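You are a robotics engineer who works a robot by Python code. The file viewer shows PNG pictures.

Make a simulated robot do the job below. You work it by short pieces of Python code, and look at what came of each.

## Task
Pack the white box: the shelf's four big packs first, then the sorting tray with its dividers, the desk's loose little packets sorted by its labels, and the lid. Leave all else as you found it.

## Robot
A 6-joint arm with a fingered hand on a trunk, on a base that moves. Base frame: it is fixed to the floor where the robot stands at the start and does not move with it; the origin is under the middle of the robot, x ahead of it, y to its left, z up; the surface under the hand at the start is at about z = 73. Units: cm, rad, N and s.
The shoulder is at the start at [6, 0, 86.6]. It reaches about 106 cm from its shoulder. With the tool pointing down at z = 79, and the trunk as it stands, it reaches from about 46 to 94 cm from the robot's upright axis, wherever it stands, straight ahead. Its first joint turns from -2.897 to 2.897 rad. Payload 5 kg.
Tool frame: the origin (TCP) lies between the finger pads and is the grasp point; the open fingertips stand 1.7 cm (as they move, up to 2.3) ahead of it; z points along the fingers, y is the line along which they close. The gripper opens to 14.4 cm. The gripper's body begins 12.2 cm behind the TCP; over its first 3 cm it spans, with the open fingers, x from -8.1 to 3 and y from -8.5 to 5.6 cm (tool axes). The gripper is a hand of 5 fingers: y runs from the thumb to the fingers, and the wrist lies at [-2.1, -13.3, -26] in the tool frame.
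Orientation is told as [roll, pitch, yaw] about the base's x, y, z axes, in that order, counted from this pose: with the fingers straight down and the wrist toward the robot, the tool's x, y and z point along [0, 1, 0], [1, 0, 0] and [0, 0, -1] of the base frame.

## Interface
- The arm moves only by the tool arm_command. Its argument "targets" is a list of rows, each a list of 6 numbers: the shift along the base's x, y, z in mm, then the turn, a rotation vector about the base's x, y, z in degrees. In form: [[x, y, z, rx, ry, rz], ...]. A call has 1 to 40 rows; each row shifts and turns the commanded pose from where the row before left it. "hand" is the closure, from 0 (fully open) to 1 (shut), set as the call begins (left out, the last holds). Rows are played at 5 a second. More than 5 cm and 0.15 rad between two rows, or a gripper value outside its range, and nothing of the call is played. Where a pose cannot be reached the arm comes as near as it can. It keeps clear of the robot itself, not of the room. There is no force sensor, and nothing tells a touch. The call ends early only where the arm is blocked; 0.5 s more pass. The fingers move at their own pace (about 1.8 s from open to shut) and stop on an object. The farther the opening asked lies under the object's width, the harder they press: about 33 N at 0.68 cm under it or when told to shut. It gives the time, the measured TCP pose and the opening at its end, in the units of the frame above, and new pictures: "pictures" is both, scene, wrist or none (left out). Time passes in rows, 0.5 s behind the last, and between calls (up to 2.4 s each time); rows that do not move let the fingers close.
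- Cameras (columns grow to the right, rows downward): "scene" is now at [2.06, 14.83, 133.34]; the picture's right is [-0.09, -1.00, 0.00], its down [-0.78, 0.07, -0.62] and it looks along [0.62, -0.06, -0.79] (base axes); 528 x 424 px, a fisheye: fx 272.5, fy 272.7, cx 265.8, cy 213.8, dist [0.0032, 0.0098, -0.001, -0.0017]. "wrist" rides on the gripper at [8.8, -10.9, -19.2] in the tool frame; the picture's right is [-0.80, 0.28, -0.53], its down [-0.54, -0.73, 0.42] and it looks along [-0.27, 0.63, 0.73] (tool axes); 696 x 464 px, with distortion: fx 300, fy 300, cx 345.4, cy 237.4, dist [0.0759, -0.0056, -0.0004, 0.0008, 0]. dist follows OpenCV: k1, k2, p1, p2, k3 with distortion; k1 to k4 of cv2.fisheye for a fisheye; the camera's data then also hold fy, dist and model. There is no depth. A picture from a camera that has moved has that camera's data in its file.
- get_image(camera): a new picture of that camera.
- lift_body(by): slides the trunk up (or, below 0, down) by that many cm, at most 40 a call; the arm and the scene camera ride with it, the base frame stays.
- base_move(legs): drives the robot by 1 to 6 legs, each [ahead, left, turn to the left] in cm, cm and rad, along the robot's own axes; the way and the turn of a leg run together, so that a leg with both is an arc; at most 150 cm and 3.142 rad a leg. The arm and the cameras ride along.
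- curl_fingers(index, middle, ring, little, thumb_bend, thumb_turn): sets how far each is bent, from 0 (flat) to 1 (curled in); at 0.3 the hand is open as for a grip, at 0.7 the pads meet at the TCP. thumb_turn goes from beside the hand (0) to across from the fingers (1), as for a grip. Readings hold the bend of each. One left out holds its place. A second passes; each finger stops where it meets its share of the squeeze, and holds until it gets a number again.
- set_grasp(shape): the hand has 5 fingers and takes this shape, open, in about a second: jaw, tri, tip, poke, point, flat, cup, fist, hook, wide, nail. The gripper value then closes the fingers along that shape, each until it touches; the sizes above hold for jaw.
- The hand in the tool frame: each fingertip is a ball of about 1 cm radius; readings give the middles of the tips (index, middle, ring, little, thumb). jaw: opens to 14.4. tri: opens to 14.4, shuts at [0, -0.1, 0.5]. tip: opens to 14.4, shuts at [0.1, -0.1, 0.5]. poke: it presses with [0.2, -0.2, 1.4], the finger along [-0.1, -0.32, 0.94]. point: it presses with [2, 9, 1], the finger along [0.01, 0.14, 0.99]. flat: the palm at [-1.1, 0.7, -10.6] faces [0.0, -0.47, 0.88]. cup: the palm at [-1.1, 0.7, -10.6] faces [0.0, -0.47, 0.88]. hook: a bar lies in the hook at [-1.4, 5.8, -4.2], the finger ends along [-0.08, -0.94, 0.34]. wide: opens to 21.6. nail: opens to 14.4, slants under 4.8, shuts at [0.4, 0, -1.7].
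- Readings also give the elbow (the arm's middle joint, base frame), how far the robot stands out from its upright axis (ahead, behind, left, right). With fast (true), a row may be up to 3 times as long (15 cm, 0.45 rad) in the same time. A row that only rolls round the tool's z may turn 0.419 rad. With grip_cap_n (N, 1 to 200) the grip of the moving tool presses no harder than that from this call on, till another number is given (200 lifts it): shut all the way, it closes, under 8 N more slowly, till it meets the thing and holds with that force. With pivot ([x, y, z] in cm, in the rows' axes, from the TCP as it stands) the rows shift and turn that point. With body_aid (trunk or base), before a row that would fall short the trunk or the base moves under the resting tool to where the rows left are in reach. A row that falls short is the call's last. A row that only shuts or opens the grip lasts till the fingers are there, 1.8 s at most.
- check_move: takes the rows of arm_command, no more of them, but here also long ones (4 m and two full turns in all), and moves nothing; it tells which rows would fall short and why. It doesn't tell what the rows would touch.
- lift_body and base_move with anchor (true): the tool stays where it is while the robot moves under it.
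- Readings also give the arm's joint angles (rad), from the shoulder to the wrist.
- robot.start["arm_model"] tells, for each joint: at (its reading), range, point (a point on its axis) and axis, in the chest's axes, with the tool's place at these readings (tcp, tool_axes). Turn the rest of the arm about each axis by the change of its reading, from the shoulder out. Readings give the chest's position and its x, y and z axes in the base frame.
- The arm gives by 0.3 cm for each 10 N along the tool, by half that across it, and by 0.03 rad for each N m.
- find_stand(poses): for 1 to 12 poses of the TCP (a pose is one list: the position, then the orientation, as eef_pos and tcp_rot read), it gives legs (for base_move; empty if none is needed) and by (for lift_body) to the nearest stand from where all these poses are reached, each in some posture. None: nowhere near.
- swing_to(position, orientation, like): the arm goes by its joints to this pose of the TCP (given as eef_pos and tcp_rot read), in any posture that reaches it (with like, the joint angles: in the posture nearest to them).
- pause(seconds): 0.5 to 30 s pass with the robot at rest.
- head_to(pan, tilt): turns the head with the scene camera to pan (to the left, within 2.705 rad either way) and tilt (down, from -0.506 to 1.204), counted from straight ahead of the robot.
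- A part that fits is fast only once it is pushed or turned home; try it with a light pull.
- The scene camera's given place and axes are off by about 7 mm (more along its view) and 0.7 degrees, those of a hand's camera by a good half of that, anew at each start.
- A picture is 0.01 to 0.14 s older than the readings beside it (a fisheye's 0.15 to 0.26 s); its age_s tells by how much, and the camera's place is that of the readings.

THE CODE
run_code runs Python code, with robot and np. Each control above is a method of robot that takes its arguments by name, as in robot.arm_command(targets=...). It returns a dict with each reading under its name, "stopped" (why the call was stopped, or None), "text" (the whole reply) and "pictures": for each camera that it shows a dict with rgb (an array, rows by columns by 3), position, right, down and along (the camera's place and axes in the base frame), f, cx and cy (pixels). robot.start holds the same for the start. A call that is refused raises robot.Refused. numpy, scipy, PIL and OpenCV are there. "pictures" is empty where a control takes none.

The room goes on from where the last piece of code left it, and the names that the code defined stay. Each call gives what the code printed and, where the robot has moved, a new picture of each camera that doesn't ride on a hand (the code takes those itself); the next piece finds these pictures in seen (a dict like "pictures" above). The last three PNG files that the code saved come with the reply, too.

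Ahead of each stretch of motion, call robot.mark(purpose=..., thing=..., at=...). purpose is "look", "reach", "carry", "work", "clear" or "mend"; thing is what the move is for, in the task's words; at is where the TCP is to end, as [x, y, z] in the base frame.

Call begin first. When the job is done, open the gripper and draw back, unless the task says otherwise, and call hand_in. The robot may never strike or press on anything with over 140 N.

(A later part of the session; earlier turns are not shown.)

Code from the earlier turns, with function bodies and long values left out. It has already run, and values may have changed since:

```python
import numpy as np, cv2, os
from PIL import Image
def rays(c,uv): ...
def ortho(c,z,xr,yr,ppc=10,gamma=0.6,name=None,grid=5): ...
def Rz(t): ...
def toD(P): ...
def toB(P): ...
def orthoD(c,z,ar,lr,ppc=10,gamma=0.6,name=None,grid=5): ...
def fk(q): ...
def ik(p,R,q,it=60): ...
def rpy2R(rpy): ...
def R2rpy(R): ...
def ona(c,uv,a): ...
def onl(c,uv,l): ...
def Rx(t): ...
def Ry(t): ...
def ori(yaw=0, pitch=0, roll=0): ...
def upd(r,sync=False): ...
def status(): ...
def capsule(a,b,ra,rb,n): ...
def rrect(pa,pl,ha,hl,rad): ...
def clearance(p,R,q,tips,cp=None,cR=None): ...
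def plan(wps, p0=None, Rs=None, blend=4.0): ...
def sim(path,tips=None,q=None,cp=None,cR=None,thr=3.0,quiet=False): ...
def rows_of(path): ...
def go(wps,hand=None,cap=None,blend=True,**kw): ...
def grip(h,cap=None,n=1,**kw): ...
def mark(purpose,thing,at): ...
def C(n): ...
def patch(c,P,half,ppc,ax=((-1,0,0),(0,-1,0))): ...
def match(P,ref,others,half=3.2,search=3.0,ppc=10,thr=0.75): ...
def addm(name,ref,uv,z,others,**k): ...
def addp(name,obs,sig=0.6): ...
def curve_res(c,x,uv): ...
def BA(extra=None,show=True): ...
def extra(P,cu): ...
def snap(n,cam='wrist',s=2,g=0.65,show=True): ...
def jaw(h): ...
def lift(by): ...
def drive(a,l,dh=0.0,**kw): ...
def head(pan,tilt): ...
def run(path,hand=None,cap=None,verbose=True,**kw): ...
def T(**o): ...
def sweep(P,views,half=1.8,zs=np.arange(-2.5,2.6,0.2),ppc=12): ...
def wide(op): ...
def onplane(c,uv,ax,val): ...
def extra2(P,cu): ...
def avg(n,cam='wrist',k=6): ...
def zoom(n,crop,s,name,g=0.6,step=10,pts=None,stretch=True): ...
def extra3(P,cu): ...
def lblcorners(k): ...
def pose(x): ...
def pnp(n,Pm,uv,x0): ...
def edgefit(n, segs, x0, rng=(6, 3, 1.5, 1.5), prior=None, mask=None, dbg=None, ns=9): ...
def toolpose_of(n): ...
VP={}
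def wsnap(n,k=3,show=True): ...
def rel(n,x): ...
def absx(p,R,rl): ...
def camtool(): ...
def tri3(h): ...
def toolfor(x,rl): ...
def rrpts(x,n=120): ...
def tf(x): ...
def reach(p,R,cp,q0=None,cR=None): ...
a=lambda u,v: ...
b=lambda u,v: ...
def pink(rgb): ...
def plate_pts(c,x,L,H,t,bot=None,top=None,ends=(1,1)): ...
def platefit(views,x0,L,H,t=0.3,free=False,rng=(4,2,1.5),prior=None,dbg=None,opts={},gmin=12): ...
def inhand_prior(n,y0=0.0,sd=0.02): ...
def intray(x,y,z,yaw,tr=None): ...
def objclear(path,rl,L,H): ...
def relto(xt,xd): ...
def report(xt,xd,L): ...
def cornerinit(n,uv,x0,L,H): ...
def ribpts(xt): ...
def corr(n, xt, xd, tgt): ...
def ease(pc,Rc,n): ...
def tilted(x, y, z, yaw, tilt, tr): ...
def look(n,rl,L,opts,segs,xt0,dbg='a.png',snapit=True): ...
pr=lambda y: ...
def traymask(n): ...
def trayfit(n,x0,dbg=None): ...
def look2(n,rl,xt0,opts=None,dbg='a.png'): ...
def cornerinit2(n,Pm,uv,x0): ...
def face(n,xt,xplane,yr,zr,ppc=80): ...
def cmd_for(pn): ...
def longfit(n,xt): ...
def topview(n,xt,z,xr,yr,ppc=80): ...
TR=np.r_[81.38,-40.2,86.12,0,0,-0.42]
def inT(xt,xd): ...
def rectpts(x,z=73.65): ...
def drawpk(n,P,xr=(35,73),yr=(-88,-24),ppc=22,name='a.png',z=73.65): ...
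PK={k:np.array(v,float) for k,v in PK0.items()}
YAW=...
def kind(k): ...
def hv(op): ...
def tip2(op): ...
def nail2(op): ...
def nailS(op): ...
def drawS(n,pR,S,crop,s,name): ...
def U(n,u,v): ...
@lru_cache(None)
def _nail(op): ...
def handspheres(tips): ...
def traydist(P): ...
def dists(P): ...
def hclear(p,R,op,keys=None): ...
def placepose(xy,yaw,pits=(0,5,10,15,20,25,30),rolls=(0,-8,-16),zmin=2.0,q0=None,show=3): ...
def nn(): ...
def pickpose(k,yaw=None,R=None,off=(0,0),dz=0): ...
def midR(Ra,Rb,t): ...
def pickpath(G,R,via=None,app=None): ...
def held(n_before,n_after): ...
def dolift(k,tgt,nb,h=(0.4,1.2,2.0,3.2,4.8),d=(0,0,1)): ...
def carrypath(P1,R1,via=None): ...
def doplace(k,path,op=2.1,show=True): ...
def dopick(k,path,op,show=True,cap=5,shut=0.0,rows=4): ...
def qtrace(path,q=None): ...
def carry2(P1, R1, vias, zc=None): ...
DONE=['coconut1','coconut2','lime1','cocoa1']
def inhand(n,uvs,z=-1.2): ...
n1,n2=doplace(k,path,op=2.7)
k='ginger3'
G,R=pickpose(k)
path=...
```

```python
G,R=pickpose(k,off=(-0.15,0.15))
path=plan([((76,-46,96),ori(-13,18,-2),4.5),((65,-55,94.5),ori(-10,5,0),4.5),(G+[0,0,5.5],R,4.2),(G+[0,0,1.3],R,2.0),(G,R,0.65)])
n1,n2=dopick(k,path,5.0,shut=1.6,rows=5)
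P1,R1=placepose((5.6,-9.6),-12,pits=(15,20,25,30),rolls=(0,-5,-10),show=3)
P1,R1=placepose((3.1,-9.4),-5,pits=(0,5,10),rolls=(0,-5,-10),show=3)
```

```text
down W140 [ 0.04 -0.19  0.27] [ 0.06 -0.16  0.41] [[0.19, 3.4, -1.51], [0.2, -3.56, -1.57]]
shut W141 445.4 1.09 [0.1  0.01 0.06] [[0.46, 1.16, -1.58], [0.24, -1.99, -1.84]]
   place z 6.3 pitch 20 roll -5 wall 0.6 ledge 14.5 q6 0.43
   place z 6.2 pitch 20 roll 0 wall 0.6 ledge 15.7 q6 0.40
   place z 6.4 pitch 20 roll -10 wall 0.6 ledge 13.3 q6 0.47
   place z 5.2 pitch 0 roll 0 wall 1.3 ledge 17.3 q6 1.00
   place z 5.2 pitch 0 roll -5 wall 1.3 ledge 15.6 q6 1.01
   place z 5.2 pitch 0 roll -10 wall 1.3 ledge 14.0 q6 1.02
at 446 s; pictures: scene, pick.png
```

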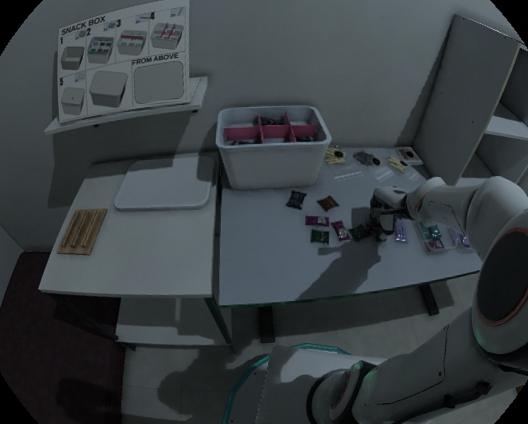

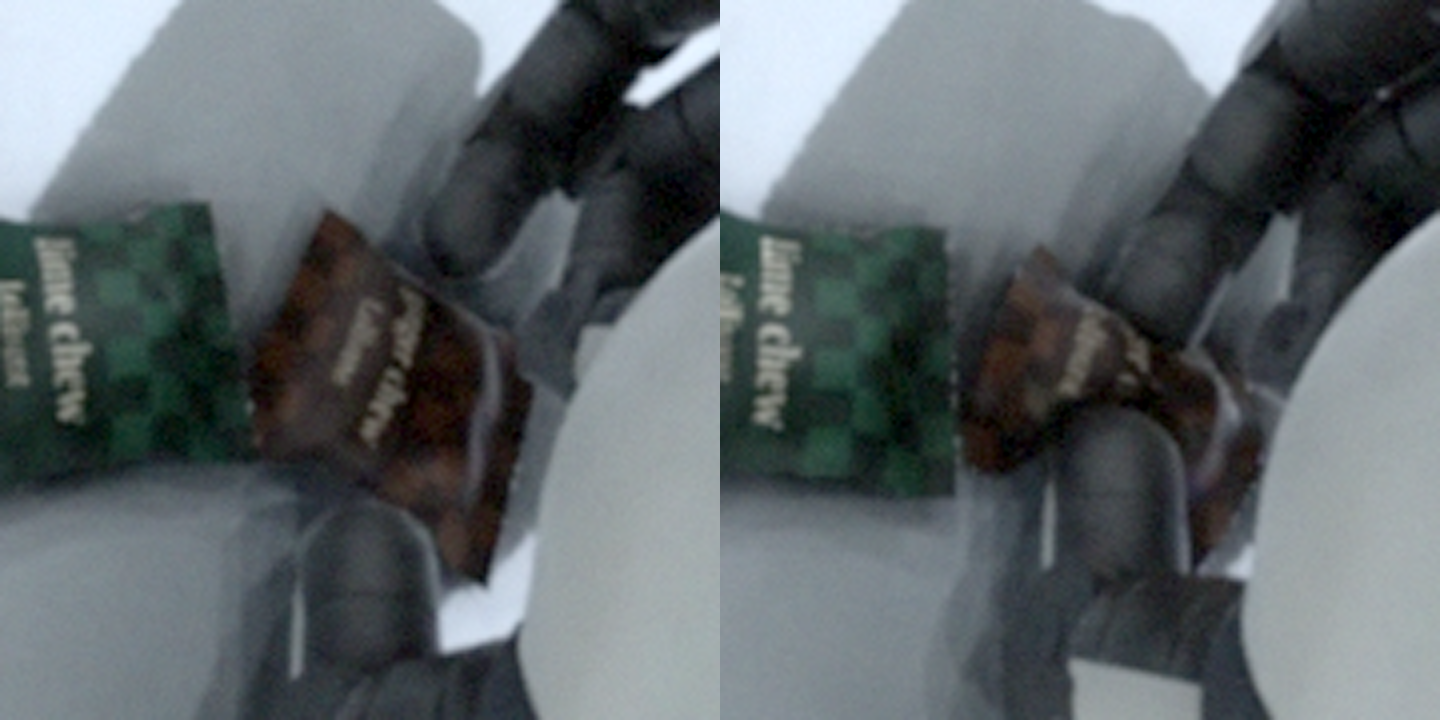

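```python
P1,R1=placepose((6.0,-9.5),-18,pits=(20,23,26),rolls=(0,-5),show=3)
nl=dolift(k,P1,n2)
path=carry2(P1,R1,[((58,-62,87.5),ori(-10,0,0)),((66,-54,95),ori(-15,7,0))])
sim(path,1.2)
```

```text
place z 6.6 pitch 23 roll -5 wall 0.7 ledge 13.5 q6 0.43
   place z 6.4 pitch 23 roll 0 wall 0.7 ledge 14.7 q6 0.39
   place z 6.8 pitch 26 roll -5 wall 1.0 ledge 13.5 q6 0.37
lifted W142 1.04 (np.float64(0.7323366782715544), 4883, 4246)
rows 15 ikerr 0.00 qend [-0.35  0.38  1.48 -0.97  0.43  0.92] margin [2.52 1.29 0.33 1.89 2.12 1.99] maxdq 0.19 min|q6| 0.43
   close: [((0.3, 14), ('div', 'th')), ((0.9, 14), ('wall', 'f0')), ((2.2, 14), ('div', 'tip4')), ((2.6, 14), ('tray', 'tip0')), ((2.7, 14), ('tray', 'f0'))]
at 447 s; pictures: scene, lift.png
```

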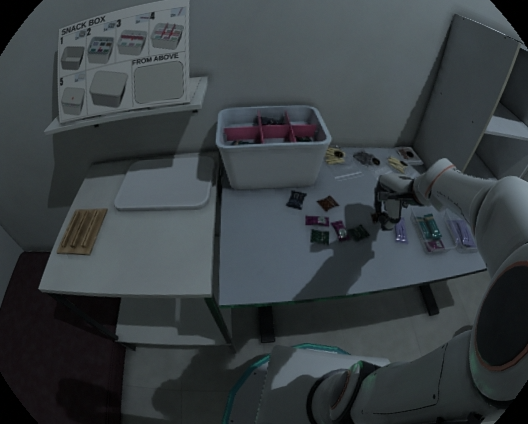

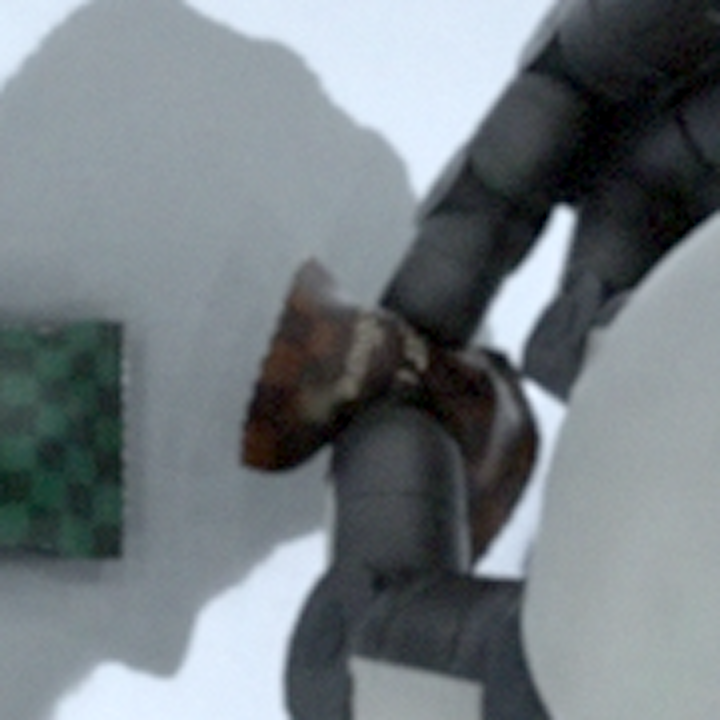

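```python
n1,n2=doplace(k,path,op=2.6)
DONE.append(k)
Image.fromarray(topview(n2,TR,1.0,(-1,12),(-16,-2),50)).save('a.png')
```

```text
over W143 [ 0.02  0.1  -0.1 ]
released W144
at 454 s; pictures: scene, place.png, a.png
```

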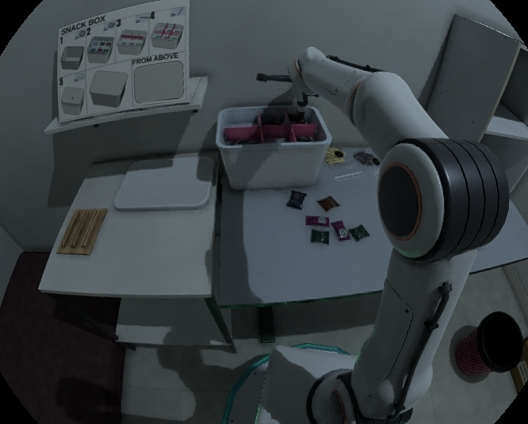

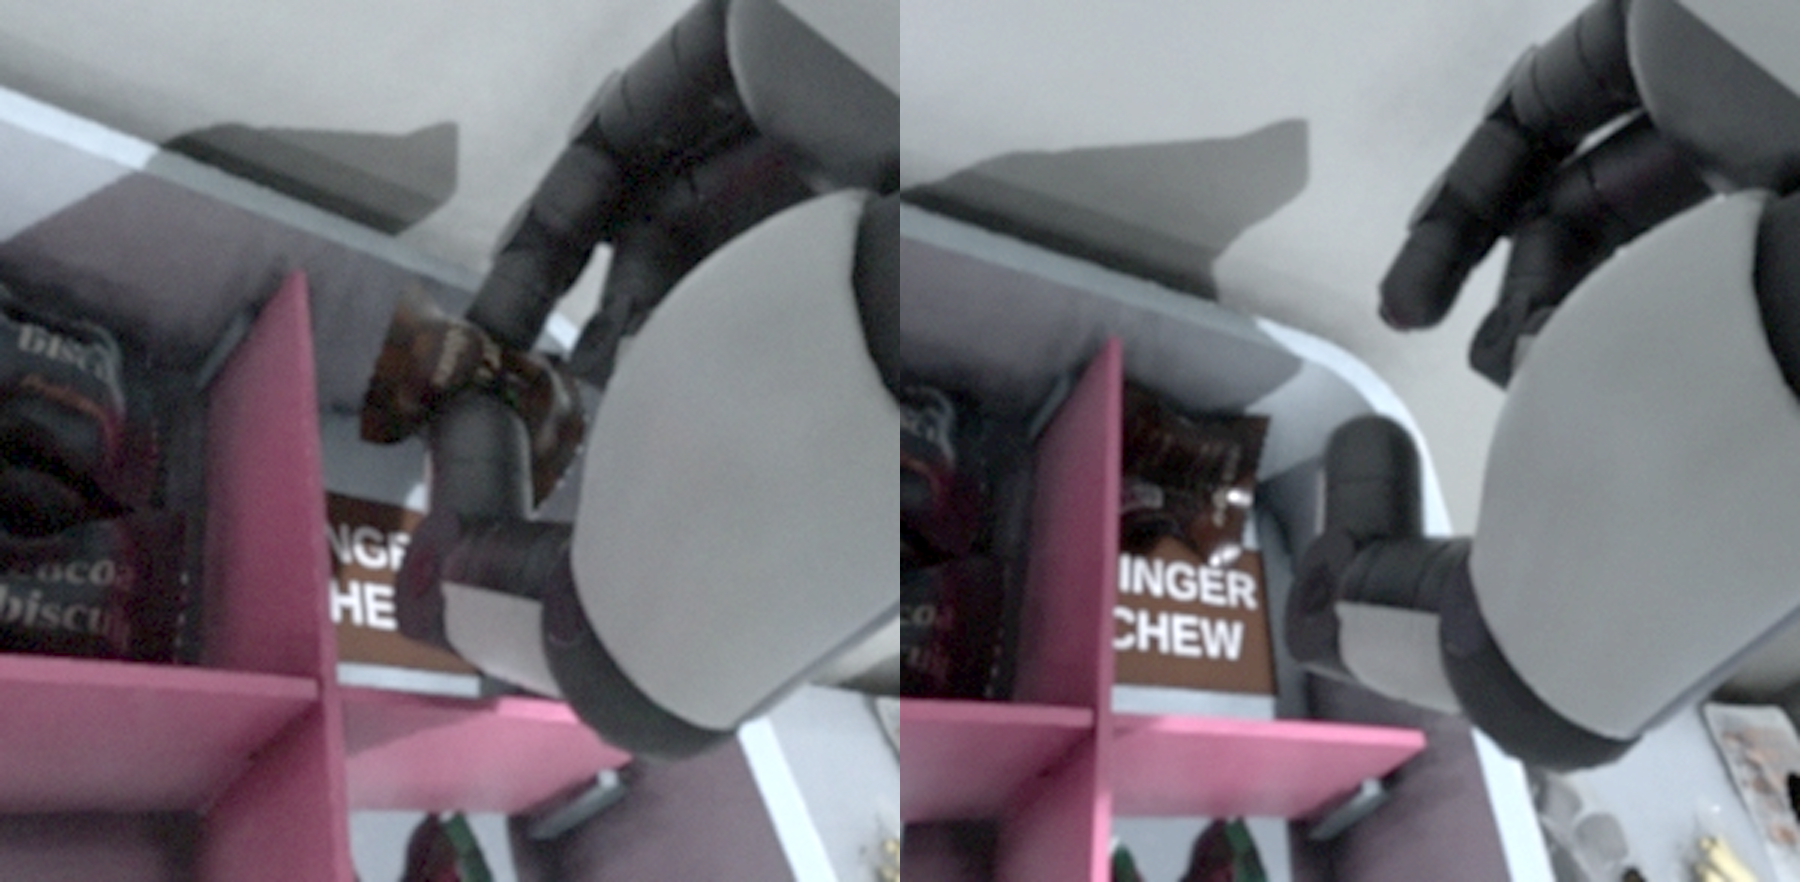

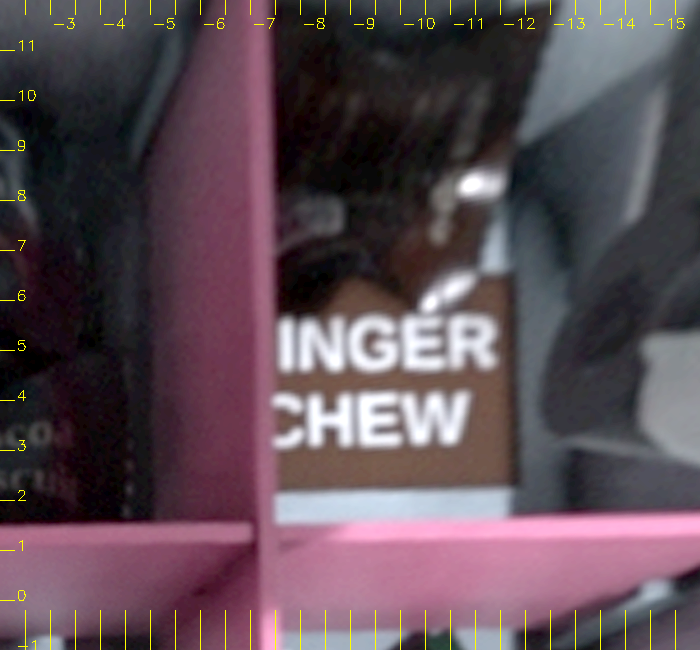

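```python
drawpk('W142',{kk:v for kk,v in PK.items() if kk not in DONE},xr=(42,72),yr=(-86,-44),ppc=25)
k='lime3'; G,R=pickpose(k)
path=plan([((76,-52,95.5),ori(-14,12,-2),4.5),((65,-57,94.5),ori(0,3,0),4.5),(G+[0,0,5.5],R,4.2),(G+[0,0,1.3],R,2.0),(G,R,0.65)])
sim(path,4.8); print(G)
```

```text
rows 17 ikerr 0.00 qend [ 0.28  0.03  2.22  0.66  0.87 -1.92] margin [2.52 1.36 0.34 2.01 1.9  1.08] maxdq 0.28 min|q6| 0.51
   close: [((-0.1, 16), ('desk', 'tip0')), ((-0.0, 16), ('desk', 'tip4')), ((0.5, 16), ('desk', 'f0')), ((0.6, 16), ('desk', 'th')), ((1.7, 16), ('desk', 'f1')), ((2.2, 16), ('desk', 'f2')), ((2.6, 0), ('wall', 'f0')), ((2.7, 7), ('box', 'f0')), ((2.9, 7), ('tray', 'f0'))]
[ 52.26 -62.75  72.33]
at 454 s; pictures: a.png
```

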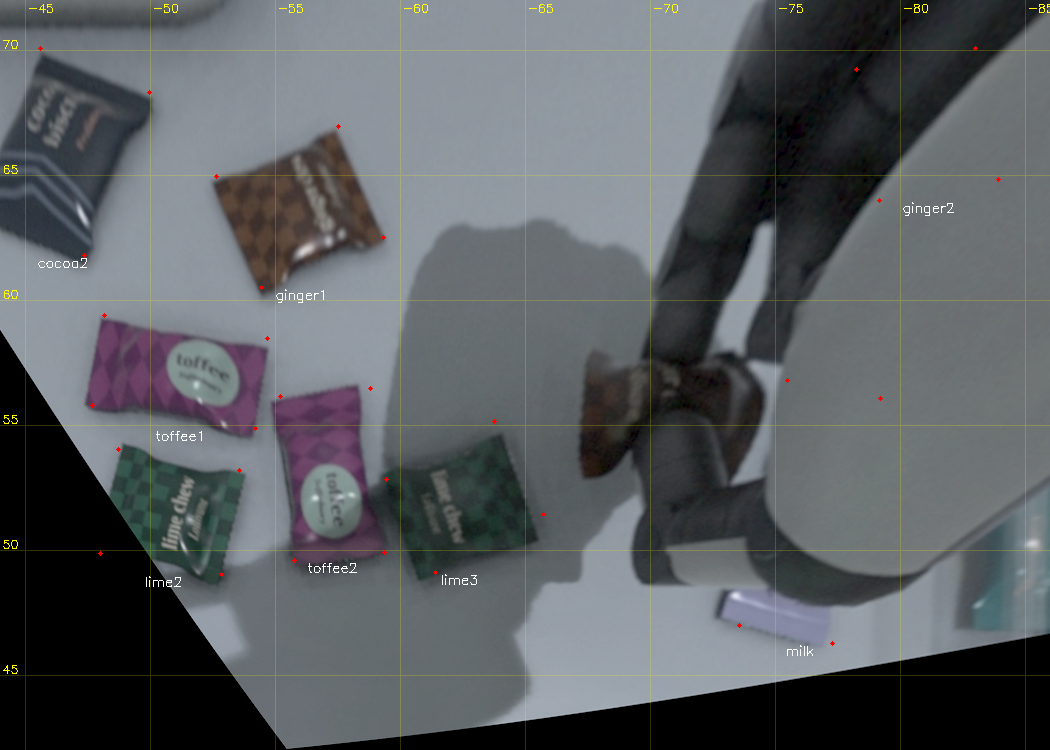

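```python
PK['lime3']=np.array([51.8,-62.45,109,4.9,4.4]); YAW['lime3']=19
G,R=pickpose(k)
path=plan([((76,-52,95.5),ori(-14,12,-2),4.5),((65,-57,94.8),ori(-2,3,0),4.5),(G+[0,0,5.5],R,4.2),(G+[0,0,1.3],R,2.0),(G,R,0.65)])
sim(path,4.9)
n1,n2=dopick(k,path,4.9,shut=1.5,rows=5)
for xy,yw in (((-6.6,-9.6),0),((-6.8,-9.6),10),((-6.5,-9.6),-10),((-6.5,-9.6),25)):
    print(xy,yw); P1,R1=placepose(xy,yw,pits=(-10,-5,0,5),rolls=(0,-8,-16),show=2)
```

```text
rows 17 ikerr 0.00 qend [ 0.26 -0.03  2.29  0.71  0.74 -1.75] margin [2.52 1.33 0.27 2.01 2.02 1.25] maxdq 0.26 min|q6| 0.51
   close: [((-0.1, 16), ('desk', 'tip0')), ((-0.0, 16), ('desk', 'tip4')), ((0.5, 16), ('desk', 'f0')), ((0.6, 16), ('desk', 'th')), ((1.7, 16), ('desk', 'f1')), ((2.2, 16), ('desk', 'f2')), ((2.6, 0), ('wall', 'f0'))]
down W145 [0.2  0.01 0.2 ] [ 0.16 -0.04  0.32] [[0.22, 3.36, -1.55], [0.16, -3.63, -1.65]]
shut W146 459.7 1.11 [0.19 0.01 0.11] [[0.55, 1.17, -1.72], [0.36, -2.02, -1.83]]
(-6.6, -9.6) 0
   place z 4.7 pitch -10 roll 0 wall 10.5 ledge 19.7 q6 1.16
   place z 4.7 pitch -10 roll -8 wall 10.5 ledge 17.0 q6 1.16
(-6.8, -9.6) 10
   place z 4.7 pitch -10 roll 0 wall 10.8 ledge 22.0 q6 1.19
   place z 4.6 pitch -10 roll -8 wall 10.8 ledge 19.3 q6 1.18
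(-6.5, -9.6) -10
   place z 4.7 pitch -10 roll 0 wall 10.4 ledge 17.5 q6 1.17
   place z 4.8 pitch -10 roll -8 wall 10.4 ledge 14.8 q6 1.19
(-6.5, -9.6) 25
   place z 4.6 pitch -10 roll 0 wall 10.2 ledge 23.8 q6 1.32
   place z 4.5 pitch -10 roll -8 wall 10.2 ledge 22.8 q6 1.29
at 460 s; pictures: scene, pick.png
```

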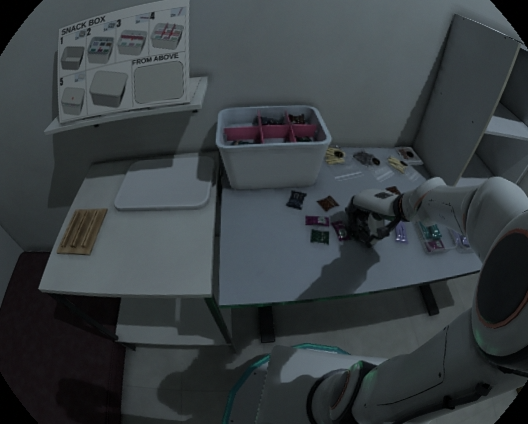

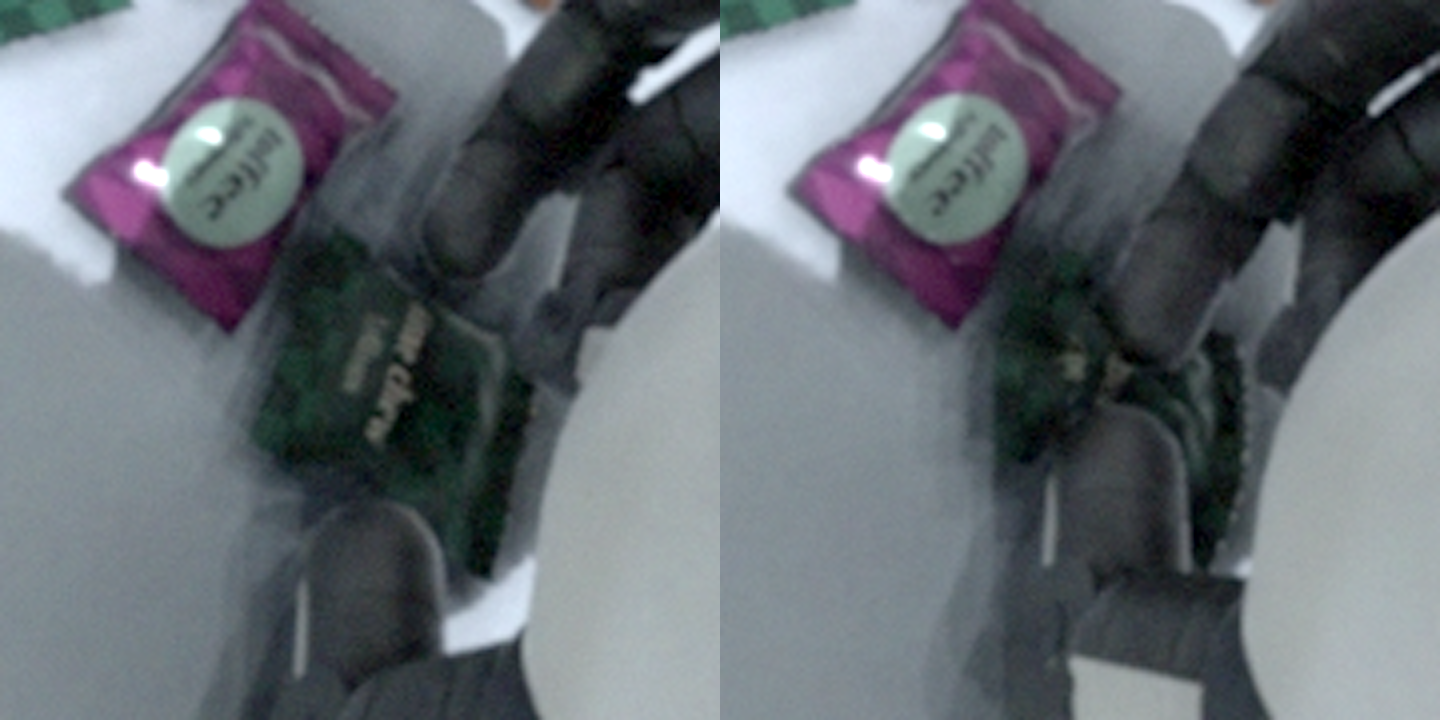

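```python
P1,R1=placepose((-6.2,-9.5),5,pits=(-10,-5,0),rolls=(0,),show=3)
nl=dolift(k,P1,n2)
path=carry2(P1,R1,[((56,-58,87.5),ori(14,-2,0)),((64,-53,94.5),ori(8,-6,0))])
sim(path,1.2)
```

```text
place z 4.7 pitch -10 roll 0 wall 10.1 ledge 20.6 q6 1.17
   place z 5.0 pitch -5 roll 0 wall 10.4 ledge 21.0 q6 1.02
   place z 5.4 pitch 0 roll 0 wall 10.7 ledge 21.5 q6 0.88
lifted W147 0.83 (np.float64(0.762129507268265), 5297, 4433)
rows 13 ikerr 0.00 qend [-0.23  0.39  1.29 -0.23  1.17 -0.5 ] margin [2.61 1.31 0.33 2.3  1.61 1.38] maxdq 0.19 min|q6| 0.83
   close: [((0.2, 12), ('box', 'th')), ((0.2, 12), ('div', 'f0')), ((0.5, 12), ('tray', 'th')), ((0.7, 12), ('div', 'f1')), ((1.2, 12), ('box', 'f3')), ((1.2, 12), ('tray', 'f2')), ((1.3, 11), ('tray', 'tip4')), ((1.5, 12), ('div', 'f2')), ((1.6, 12), ('box', 'f2')), ((1.6, 12), ('tray', 'f3'))]
at 462 s; pictures: scene, lift.png
```

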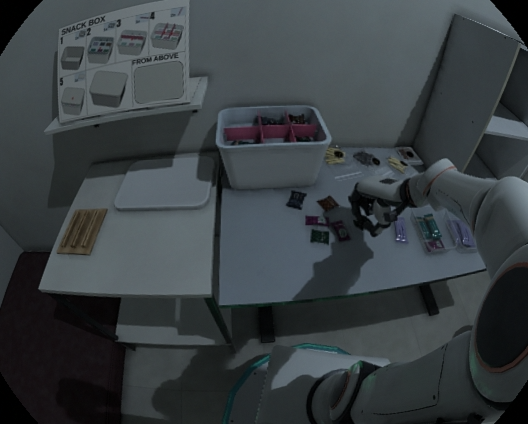

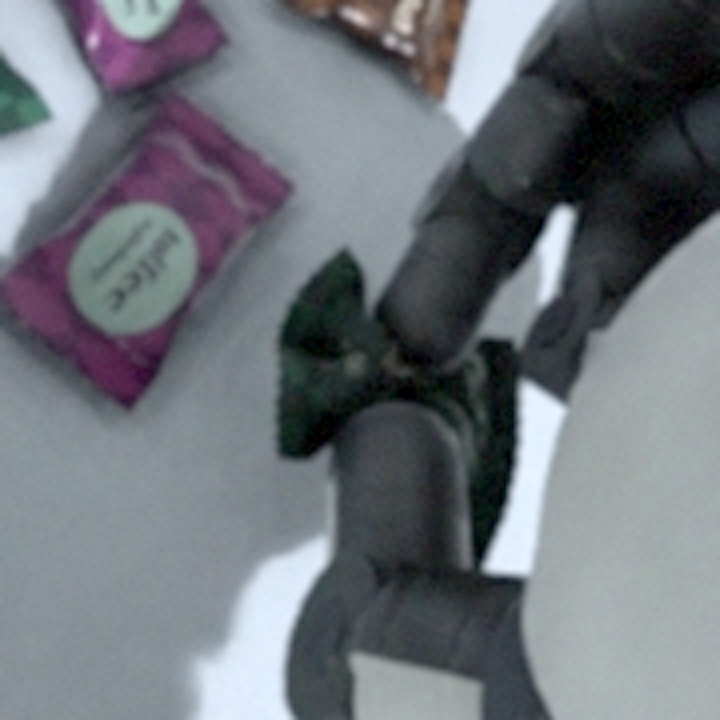

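```python
P1=P1+[0,0,0.25]
path=carry2(P1,R1,[((56,-58,87.5),ori(14,-2,0)),((64,-53,94.5),ori(8,-6,0))])
n1,n2=doplace(k,path,op=2.3)
DONE.append(k)
Image.fromarray(topview(n2,TR,1.0,(-12,1),(-16,-2),50)).save('a.png')
```

```text
over W148 [ 0.    0.09 -0.02]
released W149
at 468 s; pictures: scene, place.png, a.png
```

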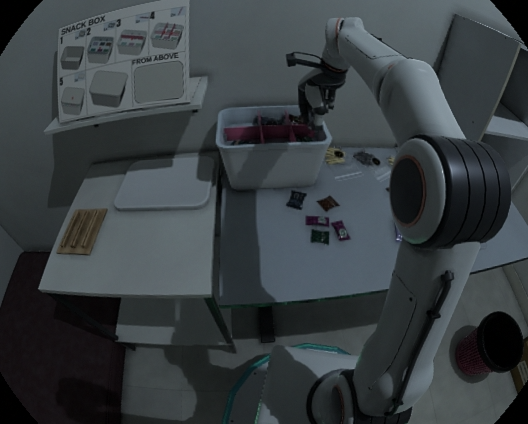

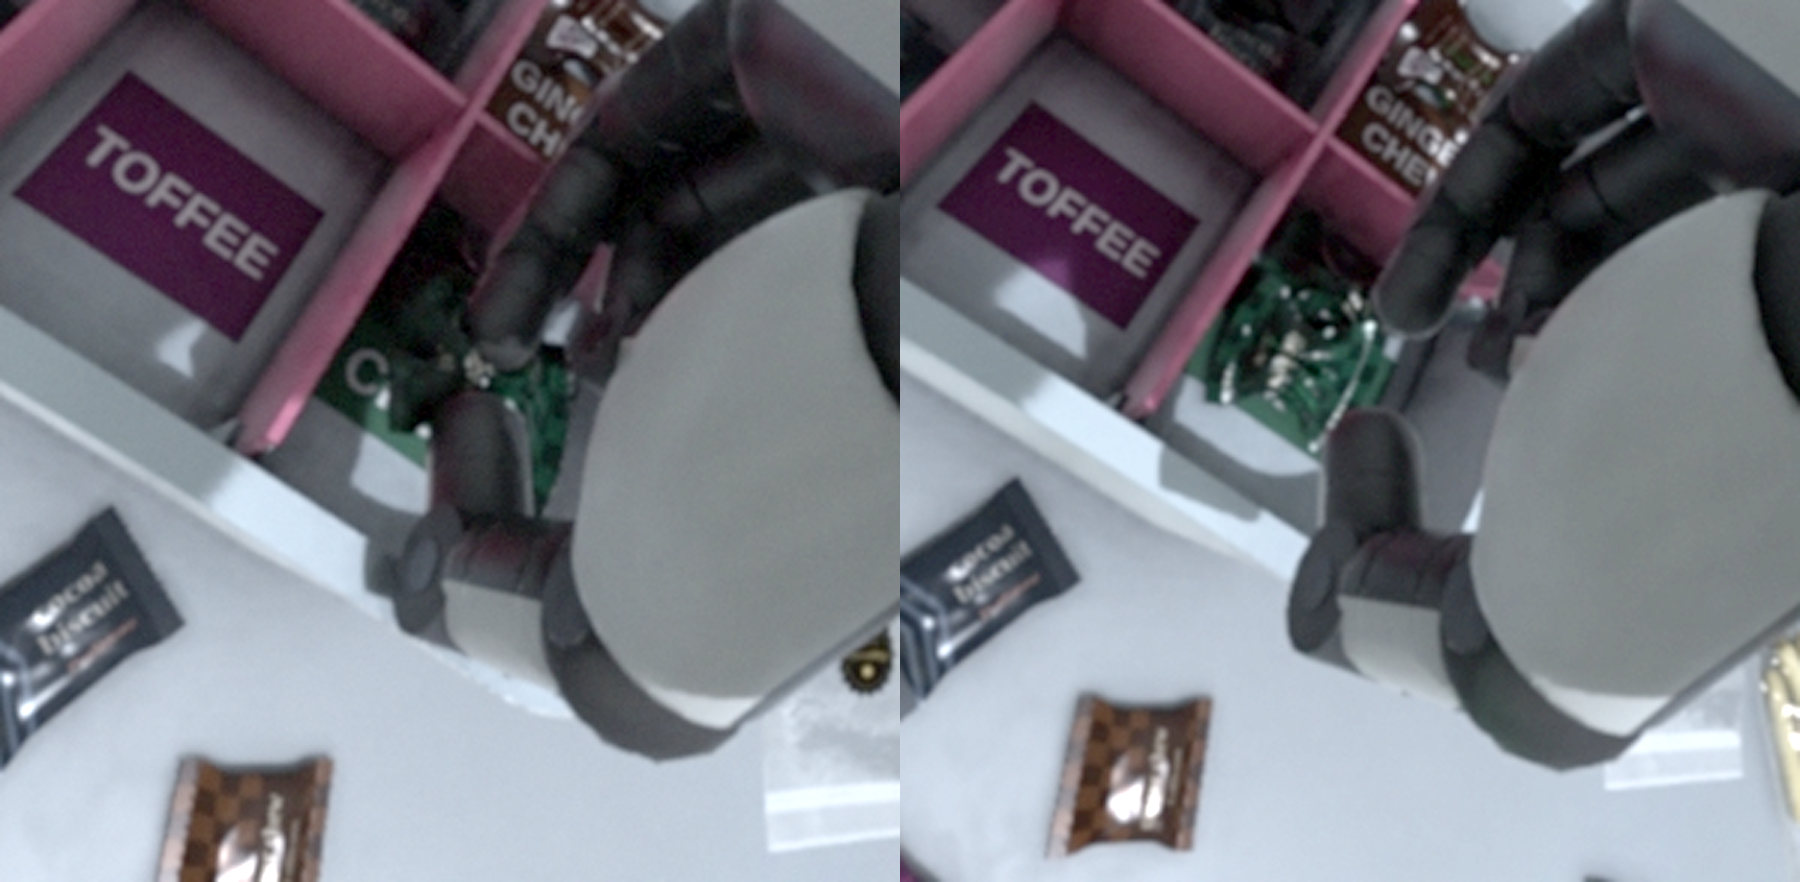

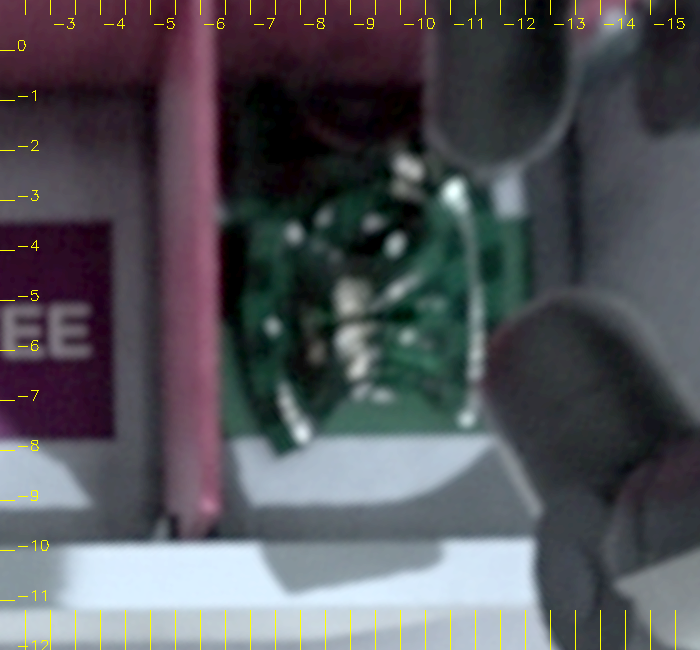

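```python
drawpk('W147',{kk:v for kk,v in PK.items() if kk not in DONE},xr=(44,72),yr=(-70,-42),ppc=30)
k='toffee2'; G,R=pickpose(k)
path=plan([((65,-52,94.3),ori(-25,-4,0),4.5),((57,-55.5,88),ori(-62,0,0),4.5),(G+[0,0,5.5],R,4.2),(G+[0,0,1.3],R,2.0),(G,R,0.65)])
sim(path,4.2); print(G)
for xy,yw in (((-5,0.5),-88),((-5,-3.3),-88),((-2.8,-1.4),0),((-7,-1.4),0),((-4,-1.4),-45)):
    print(xy,yw); P1,R1=placepose(xy,yw,pits=(-10,-5,0,5),rolls=(8,0,-8),show=2)
```

```text
rows 18 ikerr 0.00 qend [-0.42  0.09  2.16 -1.1   1.26  1.7 ] margin [2.44 1.37 0.41 1.76 1.49 1.3 ] maxdq 0.20 min|q6| 1.13
   close: [((-0.1, 17), ('desk', 'tip0')), ((-0.0, 17), ('desk', 'tip4')), ((0.5, 17), ('desk', 'f0')), ((0.6, 17), ('desk', 'th')), ((1.7, 17), ('desk', 'f1')), ((2.2, 17), ('desk', 'f2')), ((2.6, 3), ('box', 'tip0')), ((2.9, 4), ('box', 'f0'))]
[ 52.83 -57.37  72.33]
(-5, 0.5) -88
   place z 5.2 pitch 0 roll 8 wall 7.3 ledge 5.9 q6 2.25
   place z 5.2 pitch 5 roll 8 wall 8.9 ledge 6.8 q6 2.04
(-5, -3.3) -88
   place z 5.4 pitch 0 roll -8 wall 7.4 ledge 3.0 q6 2.29
   place z 5.4 pitch 5 roll -8 wall 8.9 ledge 3.3 q6 2.10
(-2.8, -1.4) 0
   place z 5.4 pitch 5 roll 0 wall 7.5 ledge 12.4 q6 0.75
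   place z 5.4 pitch 5 roll -8 wall 7.5 ledge 10.3 q6 0.80
(-7, -1.4) 0
   place z 4.9 pitch -10 roll 0 wall 10.8 ledge 13.0 q6 1.16
   place z 4.9 pitch -10 roll -8 wall 10.8 ledge 10.5 q6 1.21
(-4, -1.4) -45
   place z 4.4 pitch 0 roll 0 wall 10.3 ledge 5.8 q6 1.37
   place z 4.5 pitch -5 roll -8 wall 10.0 ledge 2.8 q6 1.58
at 468 s; pictures: a.png
```

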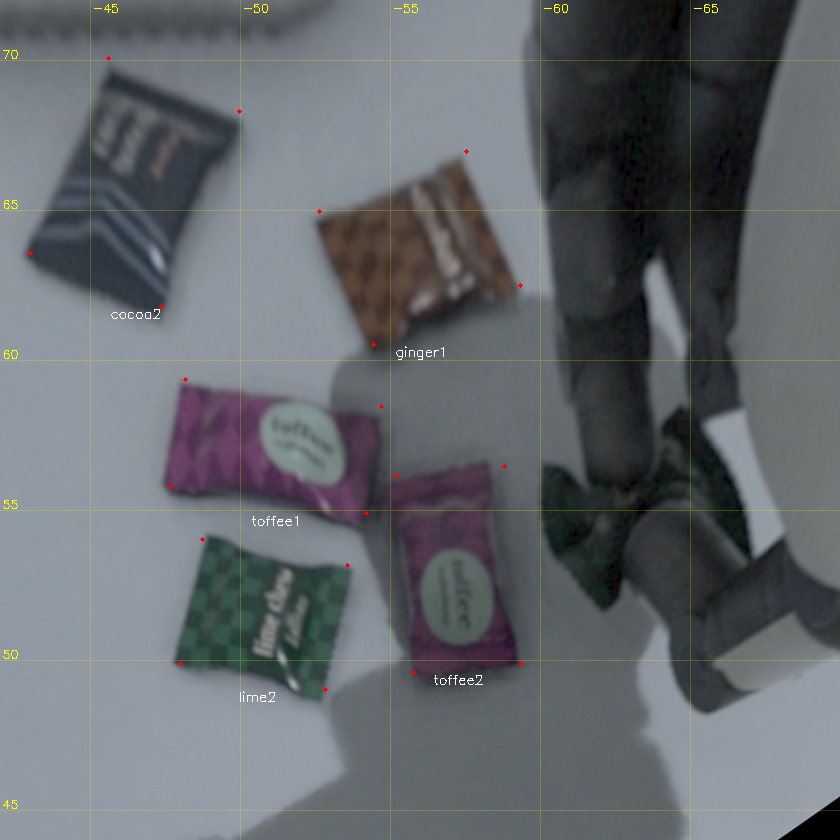

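```python
G,R=pickpose(k,off=(-0.35,-0.05))
path=plan([((65,-52,94.5),ori(-25,-4,0),4.5),((57,-55.5,88),ori(-62,0,0),4.5),(G+[0,0,5.5],R,4.2),(G+[0,0,1.3],R,2.0),(G,R,0.65)])
print(G)
n1,n2=dopick(k,path,4.0,shut=1.3,rows=5)
```

```text
[ 52.48 -57.42  72.33]
down W150 [0.07 0.04 0.11] [ 0.1  -0.02  0.19] [[0.27, 3.01, -1.67], [0.28, -3.19, -1.79]]
shut W151 474.4 0.92 [0.19 0.05 0.14] [[0.52, 1.17, -1.47], [0.38, -1.88, -1.9]]
at 475 s; pictures: scene, pick.png
```

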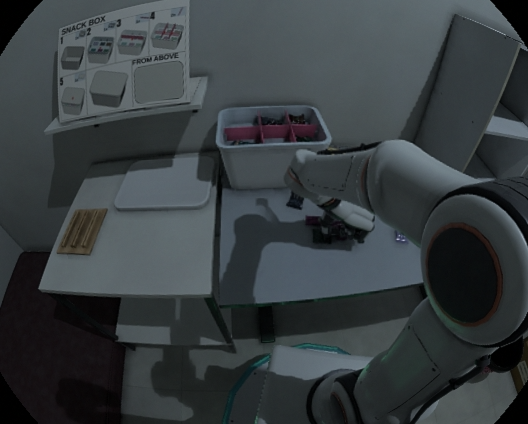

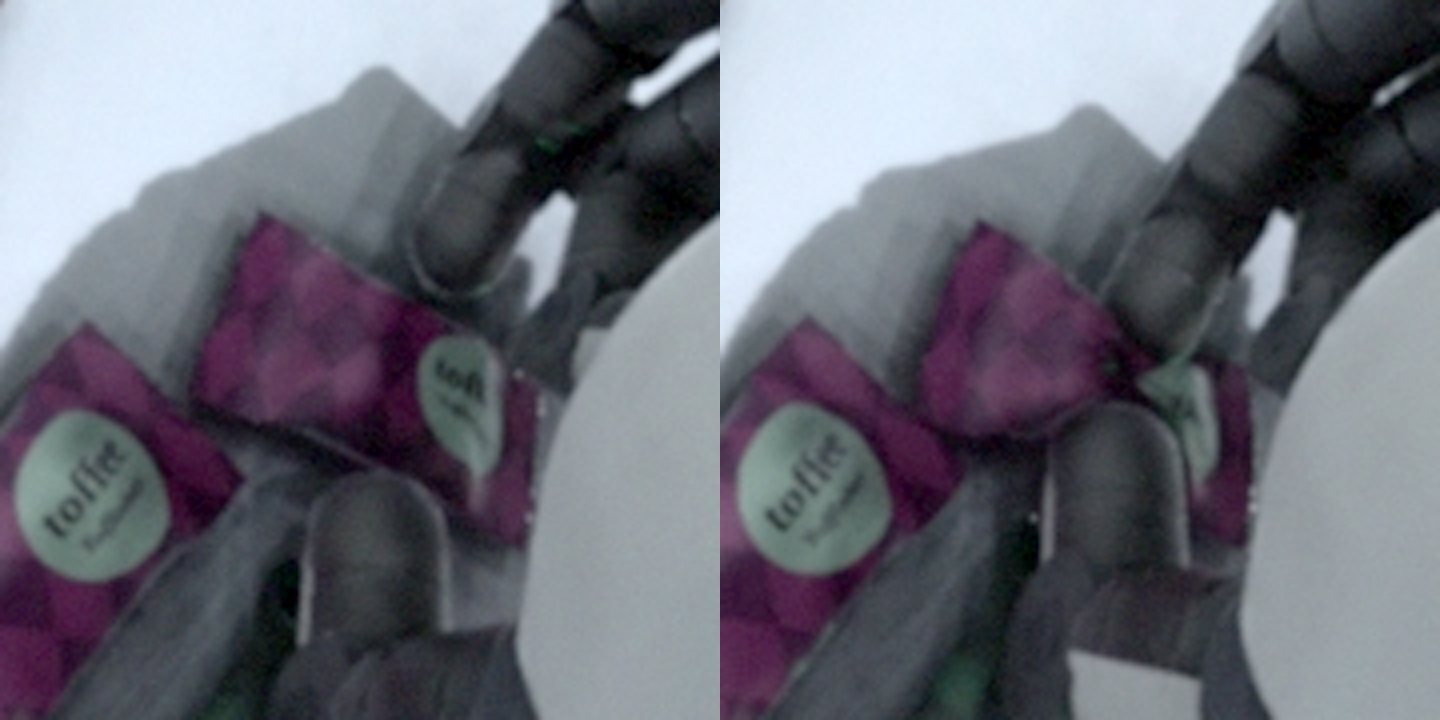

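```python
P1,R1=placepose((-2.9,-1.8),-12,pits=(0,5,10),rolls=(0,-5),show=3)
nl=dolift(k,P1,n2)
path=carry2(P1,R1,[((56,-52,87.5),ori(-52,0,0)),((64,-46,94.8),ori(-25,2,0))])
sim(path,1.2)
```

```text
place z 5.1 pitch 10 roll 0 wall 8.1 ledge 10.5 q6 0.66
   place z 5.1 pitch 10 roll -5 wall 8.1 ledge 9.2 q6 0.71
   place z 5.3 pitch 5 roll 0 wall 7.7 ledge 10.2 q6 0.81
lifted W152 0.74 (np.float64(0.9443661971830986), 4260, 5860)
rows 16 ikerr 0.00 qend [-0.44  0.25  1.58 -0.62  0.66  0.49] margin [2.38 1.31 0.45 1.76 1.5  1.43] maxdq 0.14 min|q6| 0.66
   close: [((0.1, 15), ('div', 'tip0')), ((0.4, 15), ('div', 'f0')), ((1.3, 15), ('tray', 'th')), ((1.8, 15), ('div', 'f1')), ((1.9, 15), ('box', 'th')), ((2.1, 15), ('div', 'f2')), ((2.5, 15), ('div', 'th')), ((2.7, 10), ('box', 'tip4'))]
at 477 s; pictures: scene, lift.png
```

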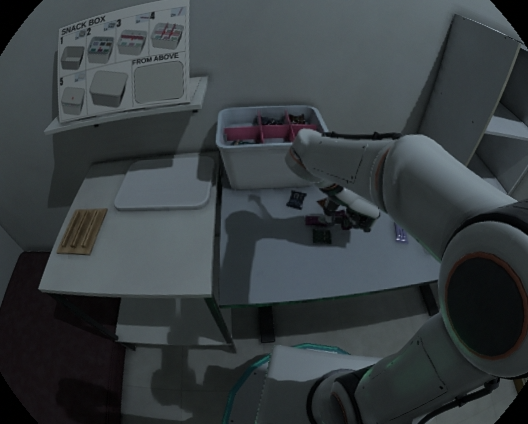

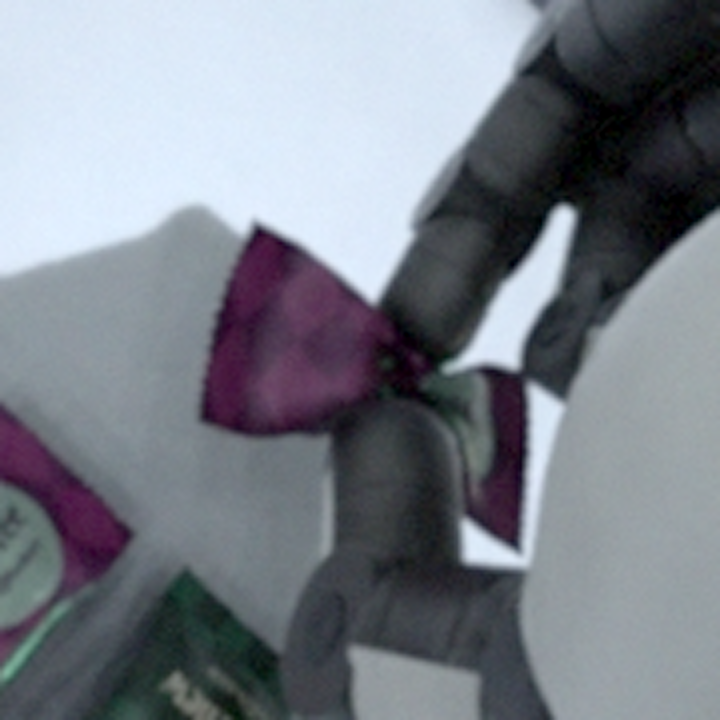

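```python
print(inhand(nl,[(258,222),(203,418),(520,550),(525,372)]).round(2))
P1,R1=placepose((-3.1,-2.0),-12,pits=(10,),rolls=(0,),show=3); P1=P1+[0,0,0.15]
path=carry2(P1,R1,[((56,-52,87.5),ori(-52,0,0)),((64,-46,94.8),ori(-25,2,0))])
n1,n2=doplace(k,path,op=2.2)
DONE.append(k)
drawpk(nl,{kk:v for kk,v in PK.items() if kk not in DONE},xr=(44,72),yr=(-70,-42),ppc=30)
```

```text
[[ 3.97  1.48 -1.2 ]
 [ 3.45 -2.29 -1.2 ]
 [-2.95 -1.46 -1.2 ]
 [-2.19  1.85 -1.2 ]]
   place z 5.0 pitch 10 roll 0 wall 8.3 ledge 10.8 q6 0.65
over W153 [ 0.11  0.03 -0.02]
released W154
at 484 s; pictures: scene, place.png, a.png
```

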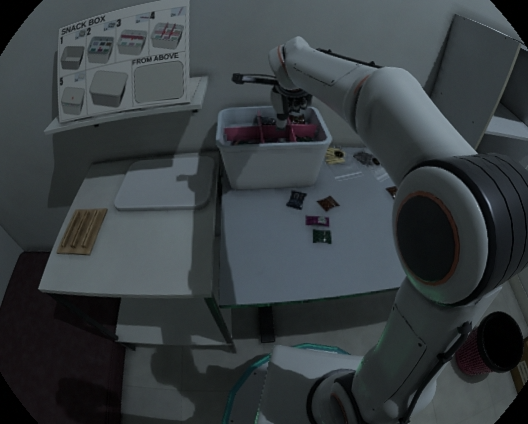

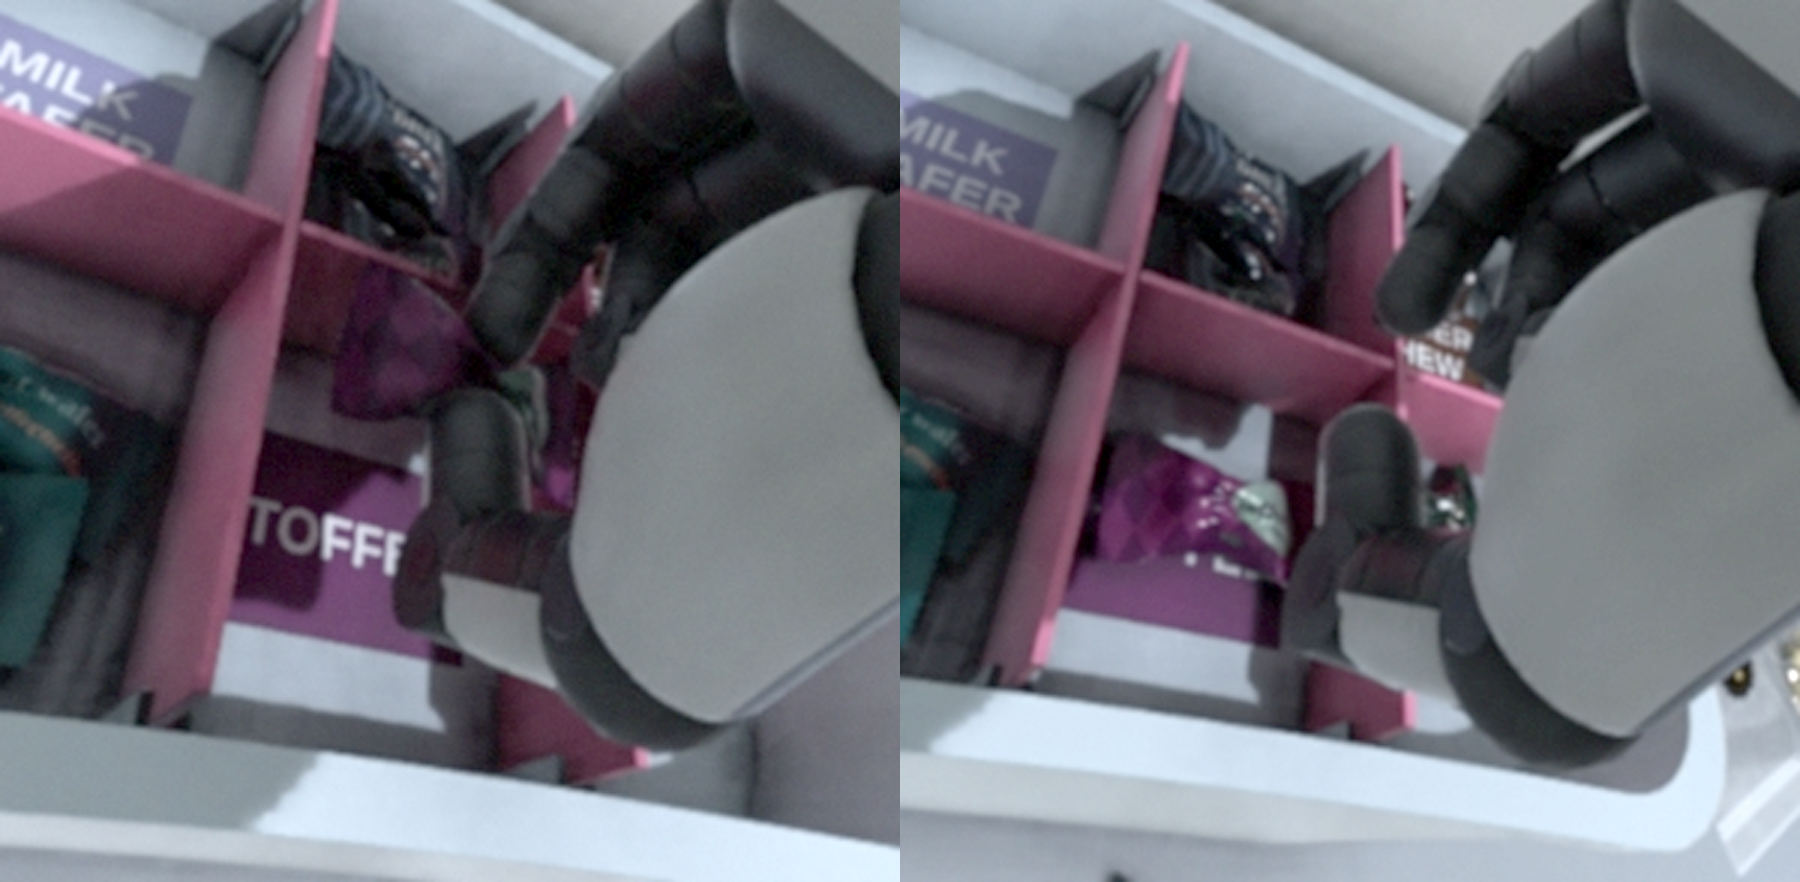

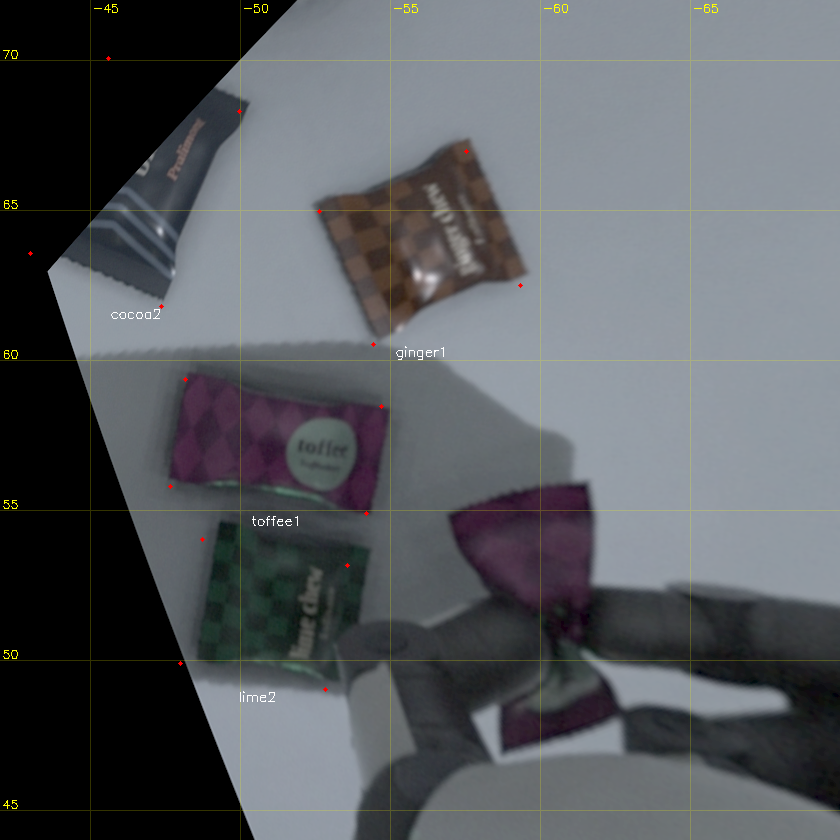

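```python
PK['lime2']=np.array([51.8,-51.3,80,4.9,4.4]); k='lime2'
G,R=pickpose(k,off=(-0.25,0))
path=plan([((65,-46,94.6),ori(-11,5,0),4.5),((57,-49,88),ori(-10,0,0),4.5),(G+[0,0,5.5],R,4.2),(G+[0,0,1.3],R,2.0),(G,R,0.65)])
sim(path,4.7); print(G)
n1,n2=dopick(k,path,4.7,shut=1.5,rows=5)
```

```text
rows 14 ikerr 0.00 qend [-0.24 -0.23  2.5  -0.38  0.28  0.33] margin [2.42 1.15 0.07 2.28 2.04 2.6 ] maxdq 0.11 min|q6| 0.28
   close: [((-0.1, 13), ('desk', 'tip0')), ((-0.0, 13), ('desk', 'tip4')), ((0.5, 13), ('desk', 'f0')), ((0.6, 13), ('desk', 'th')), ((1.7, 13), ('desk', 'f1')), ((2.2, 13), ('desk', 'f2')), ((2.7, 1), ('box', 'tip4')), ((2.8, 4), ('box', 'f0')), ((2.9, 0), ('box', 'th')), ((3.0, 3), ('box', 'tip0'))]
[ 51.56 -51.51  72.33]
down W155 [-0.06 -0.05  0.14] [ 0.04 -0.08  0.22] [[0.19, 3.37, -1.55], [0.24, -3.49, -1.78]]
shut W156 490.0 0.86 [0.28 0.11 0.16] [[0.43, 1.16, -1.59], [0.22, -1.92, -1.82]]
at 490 s; pictures: scene, pick.png
```

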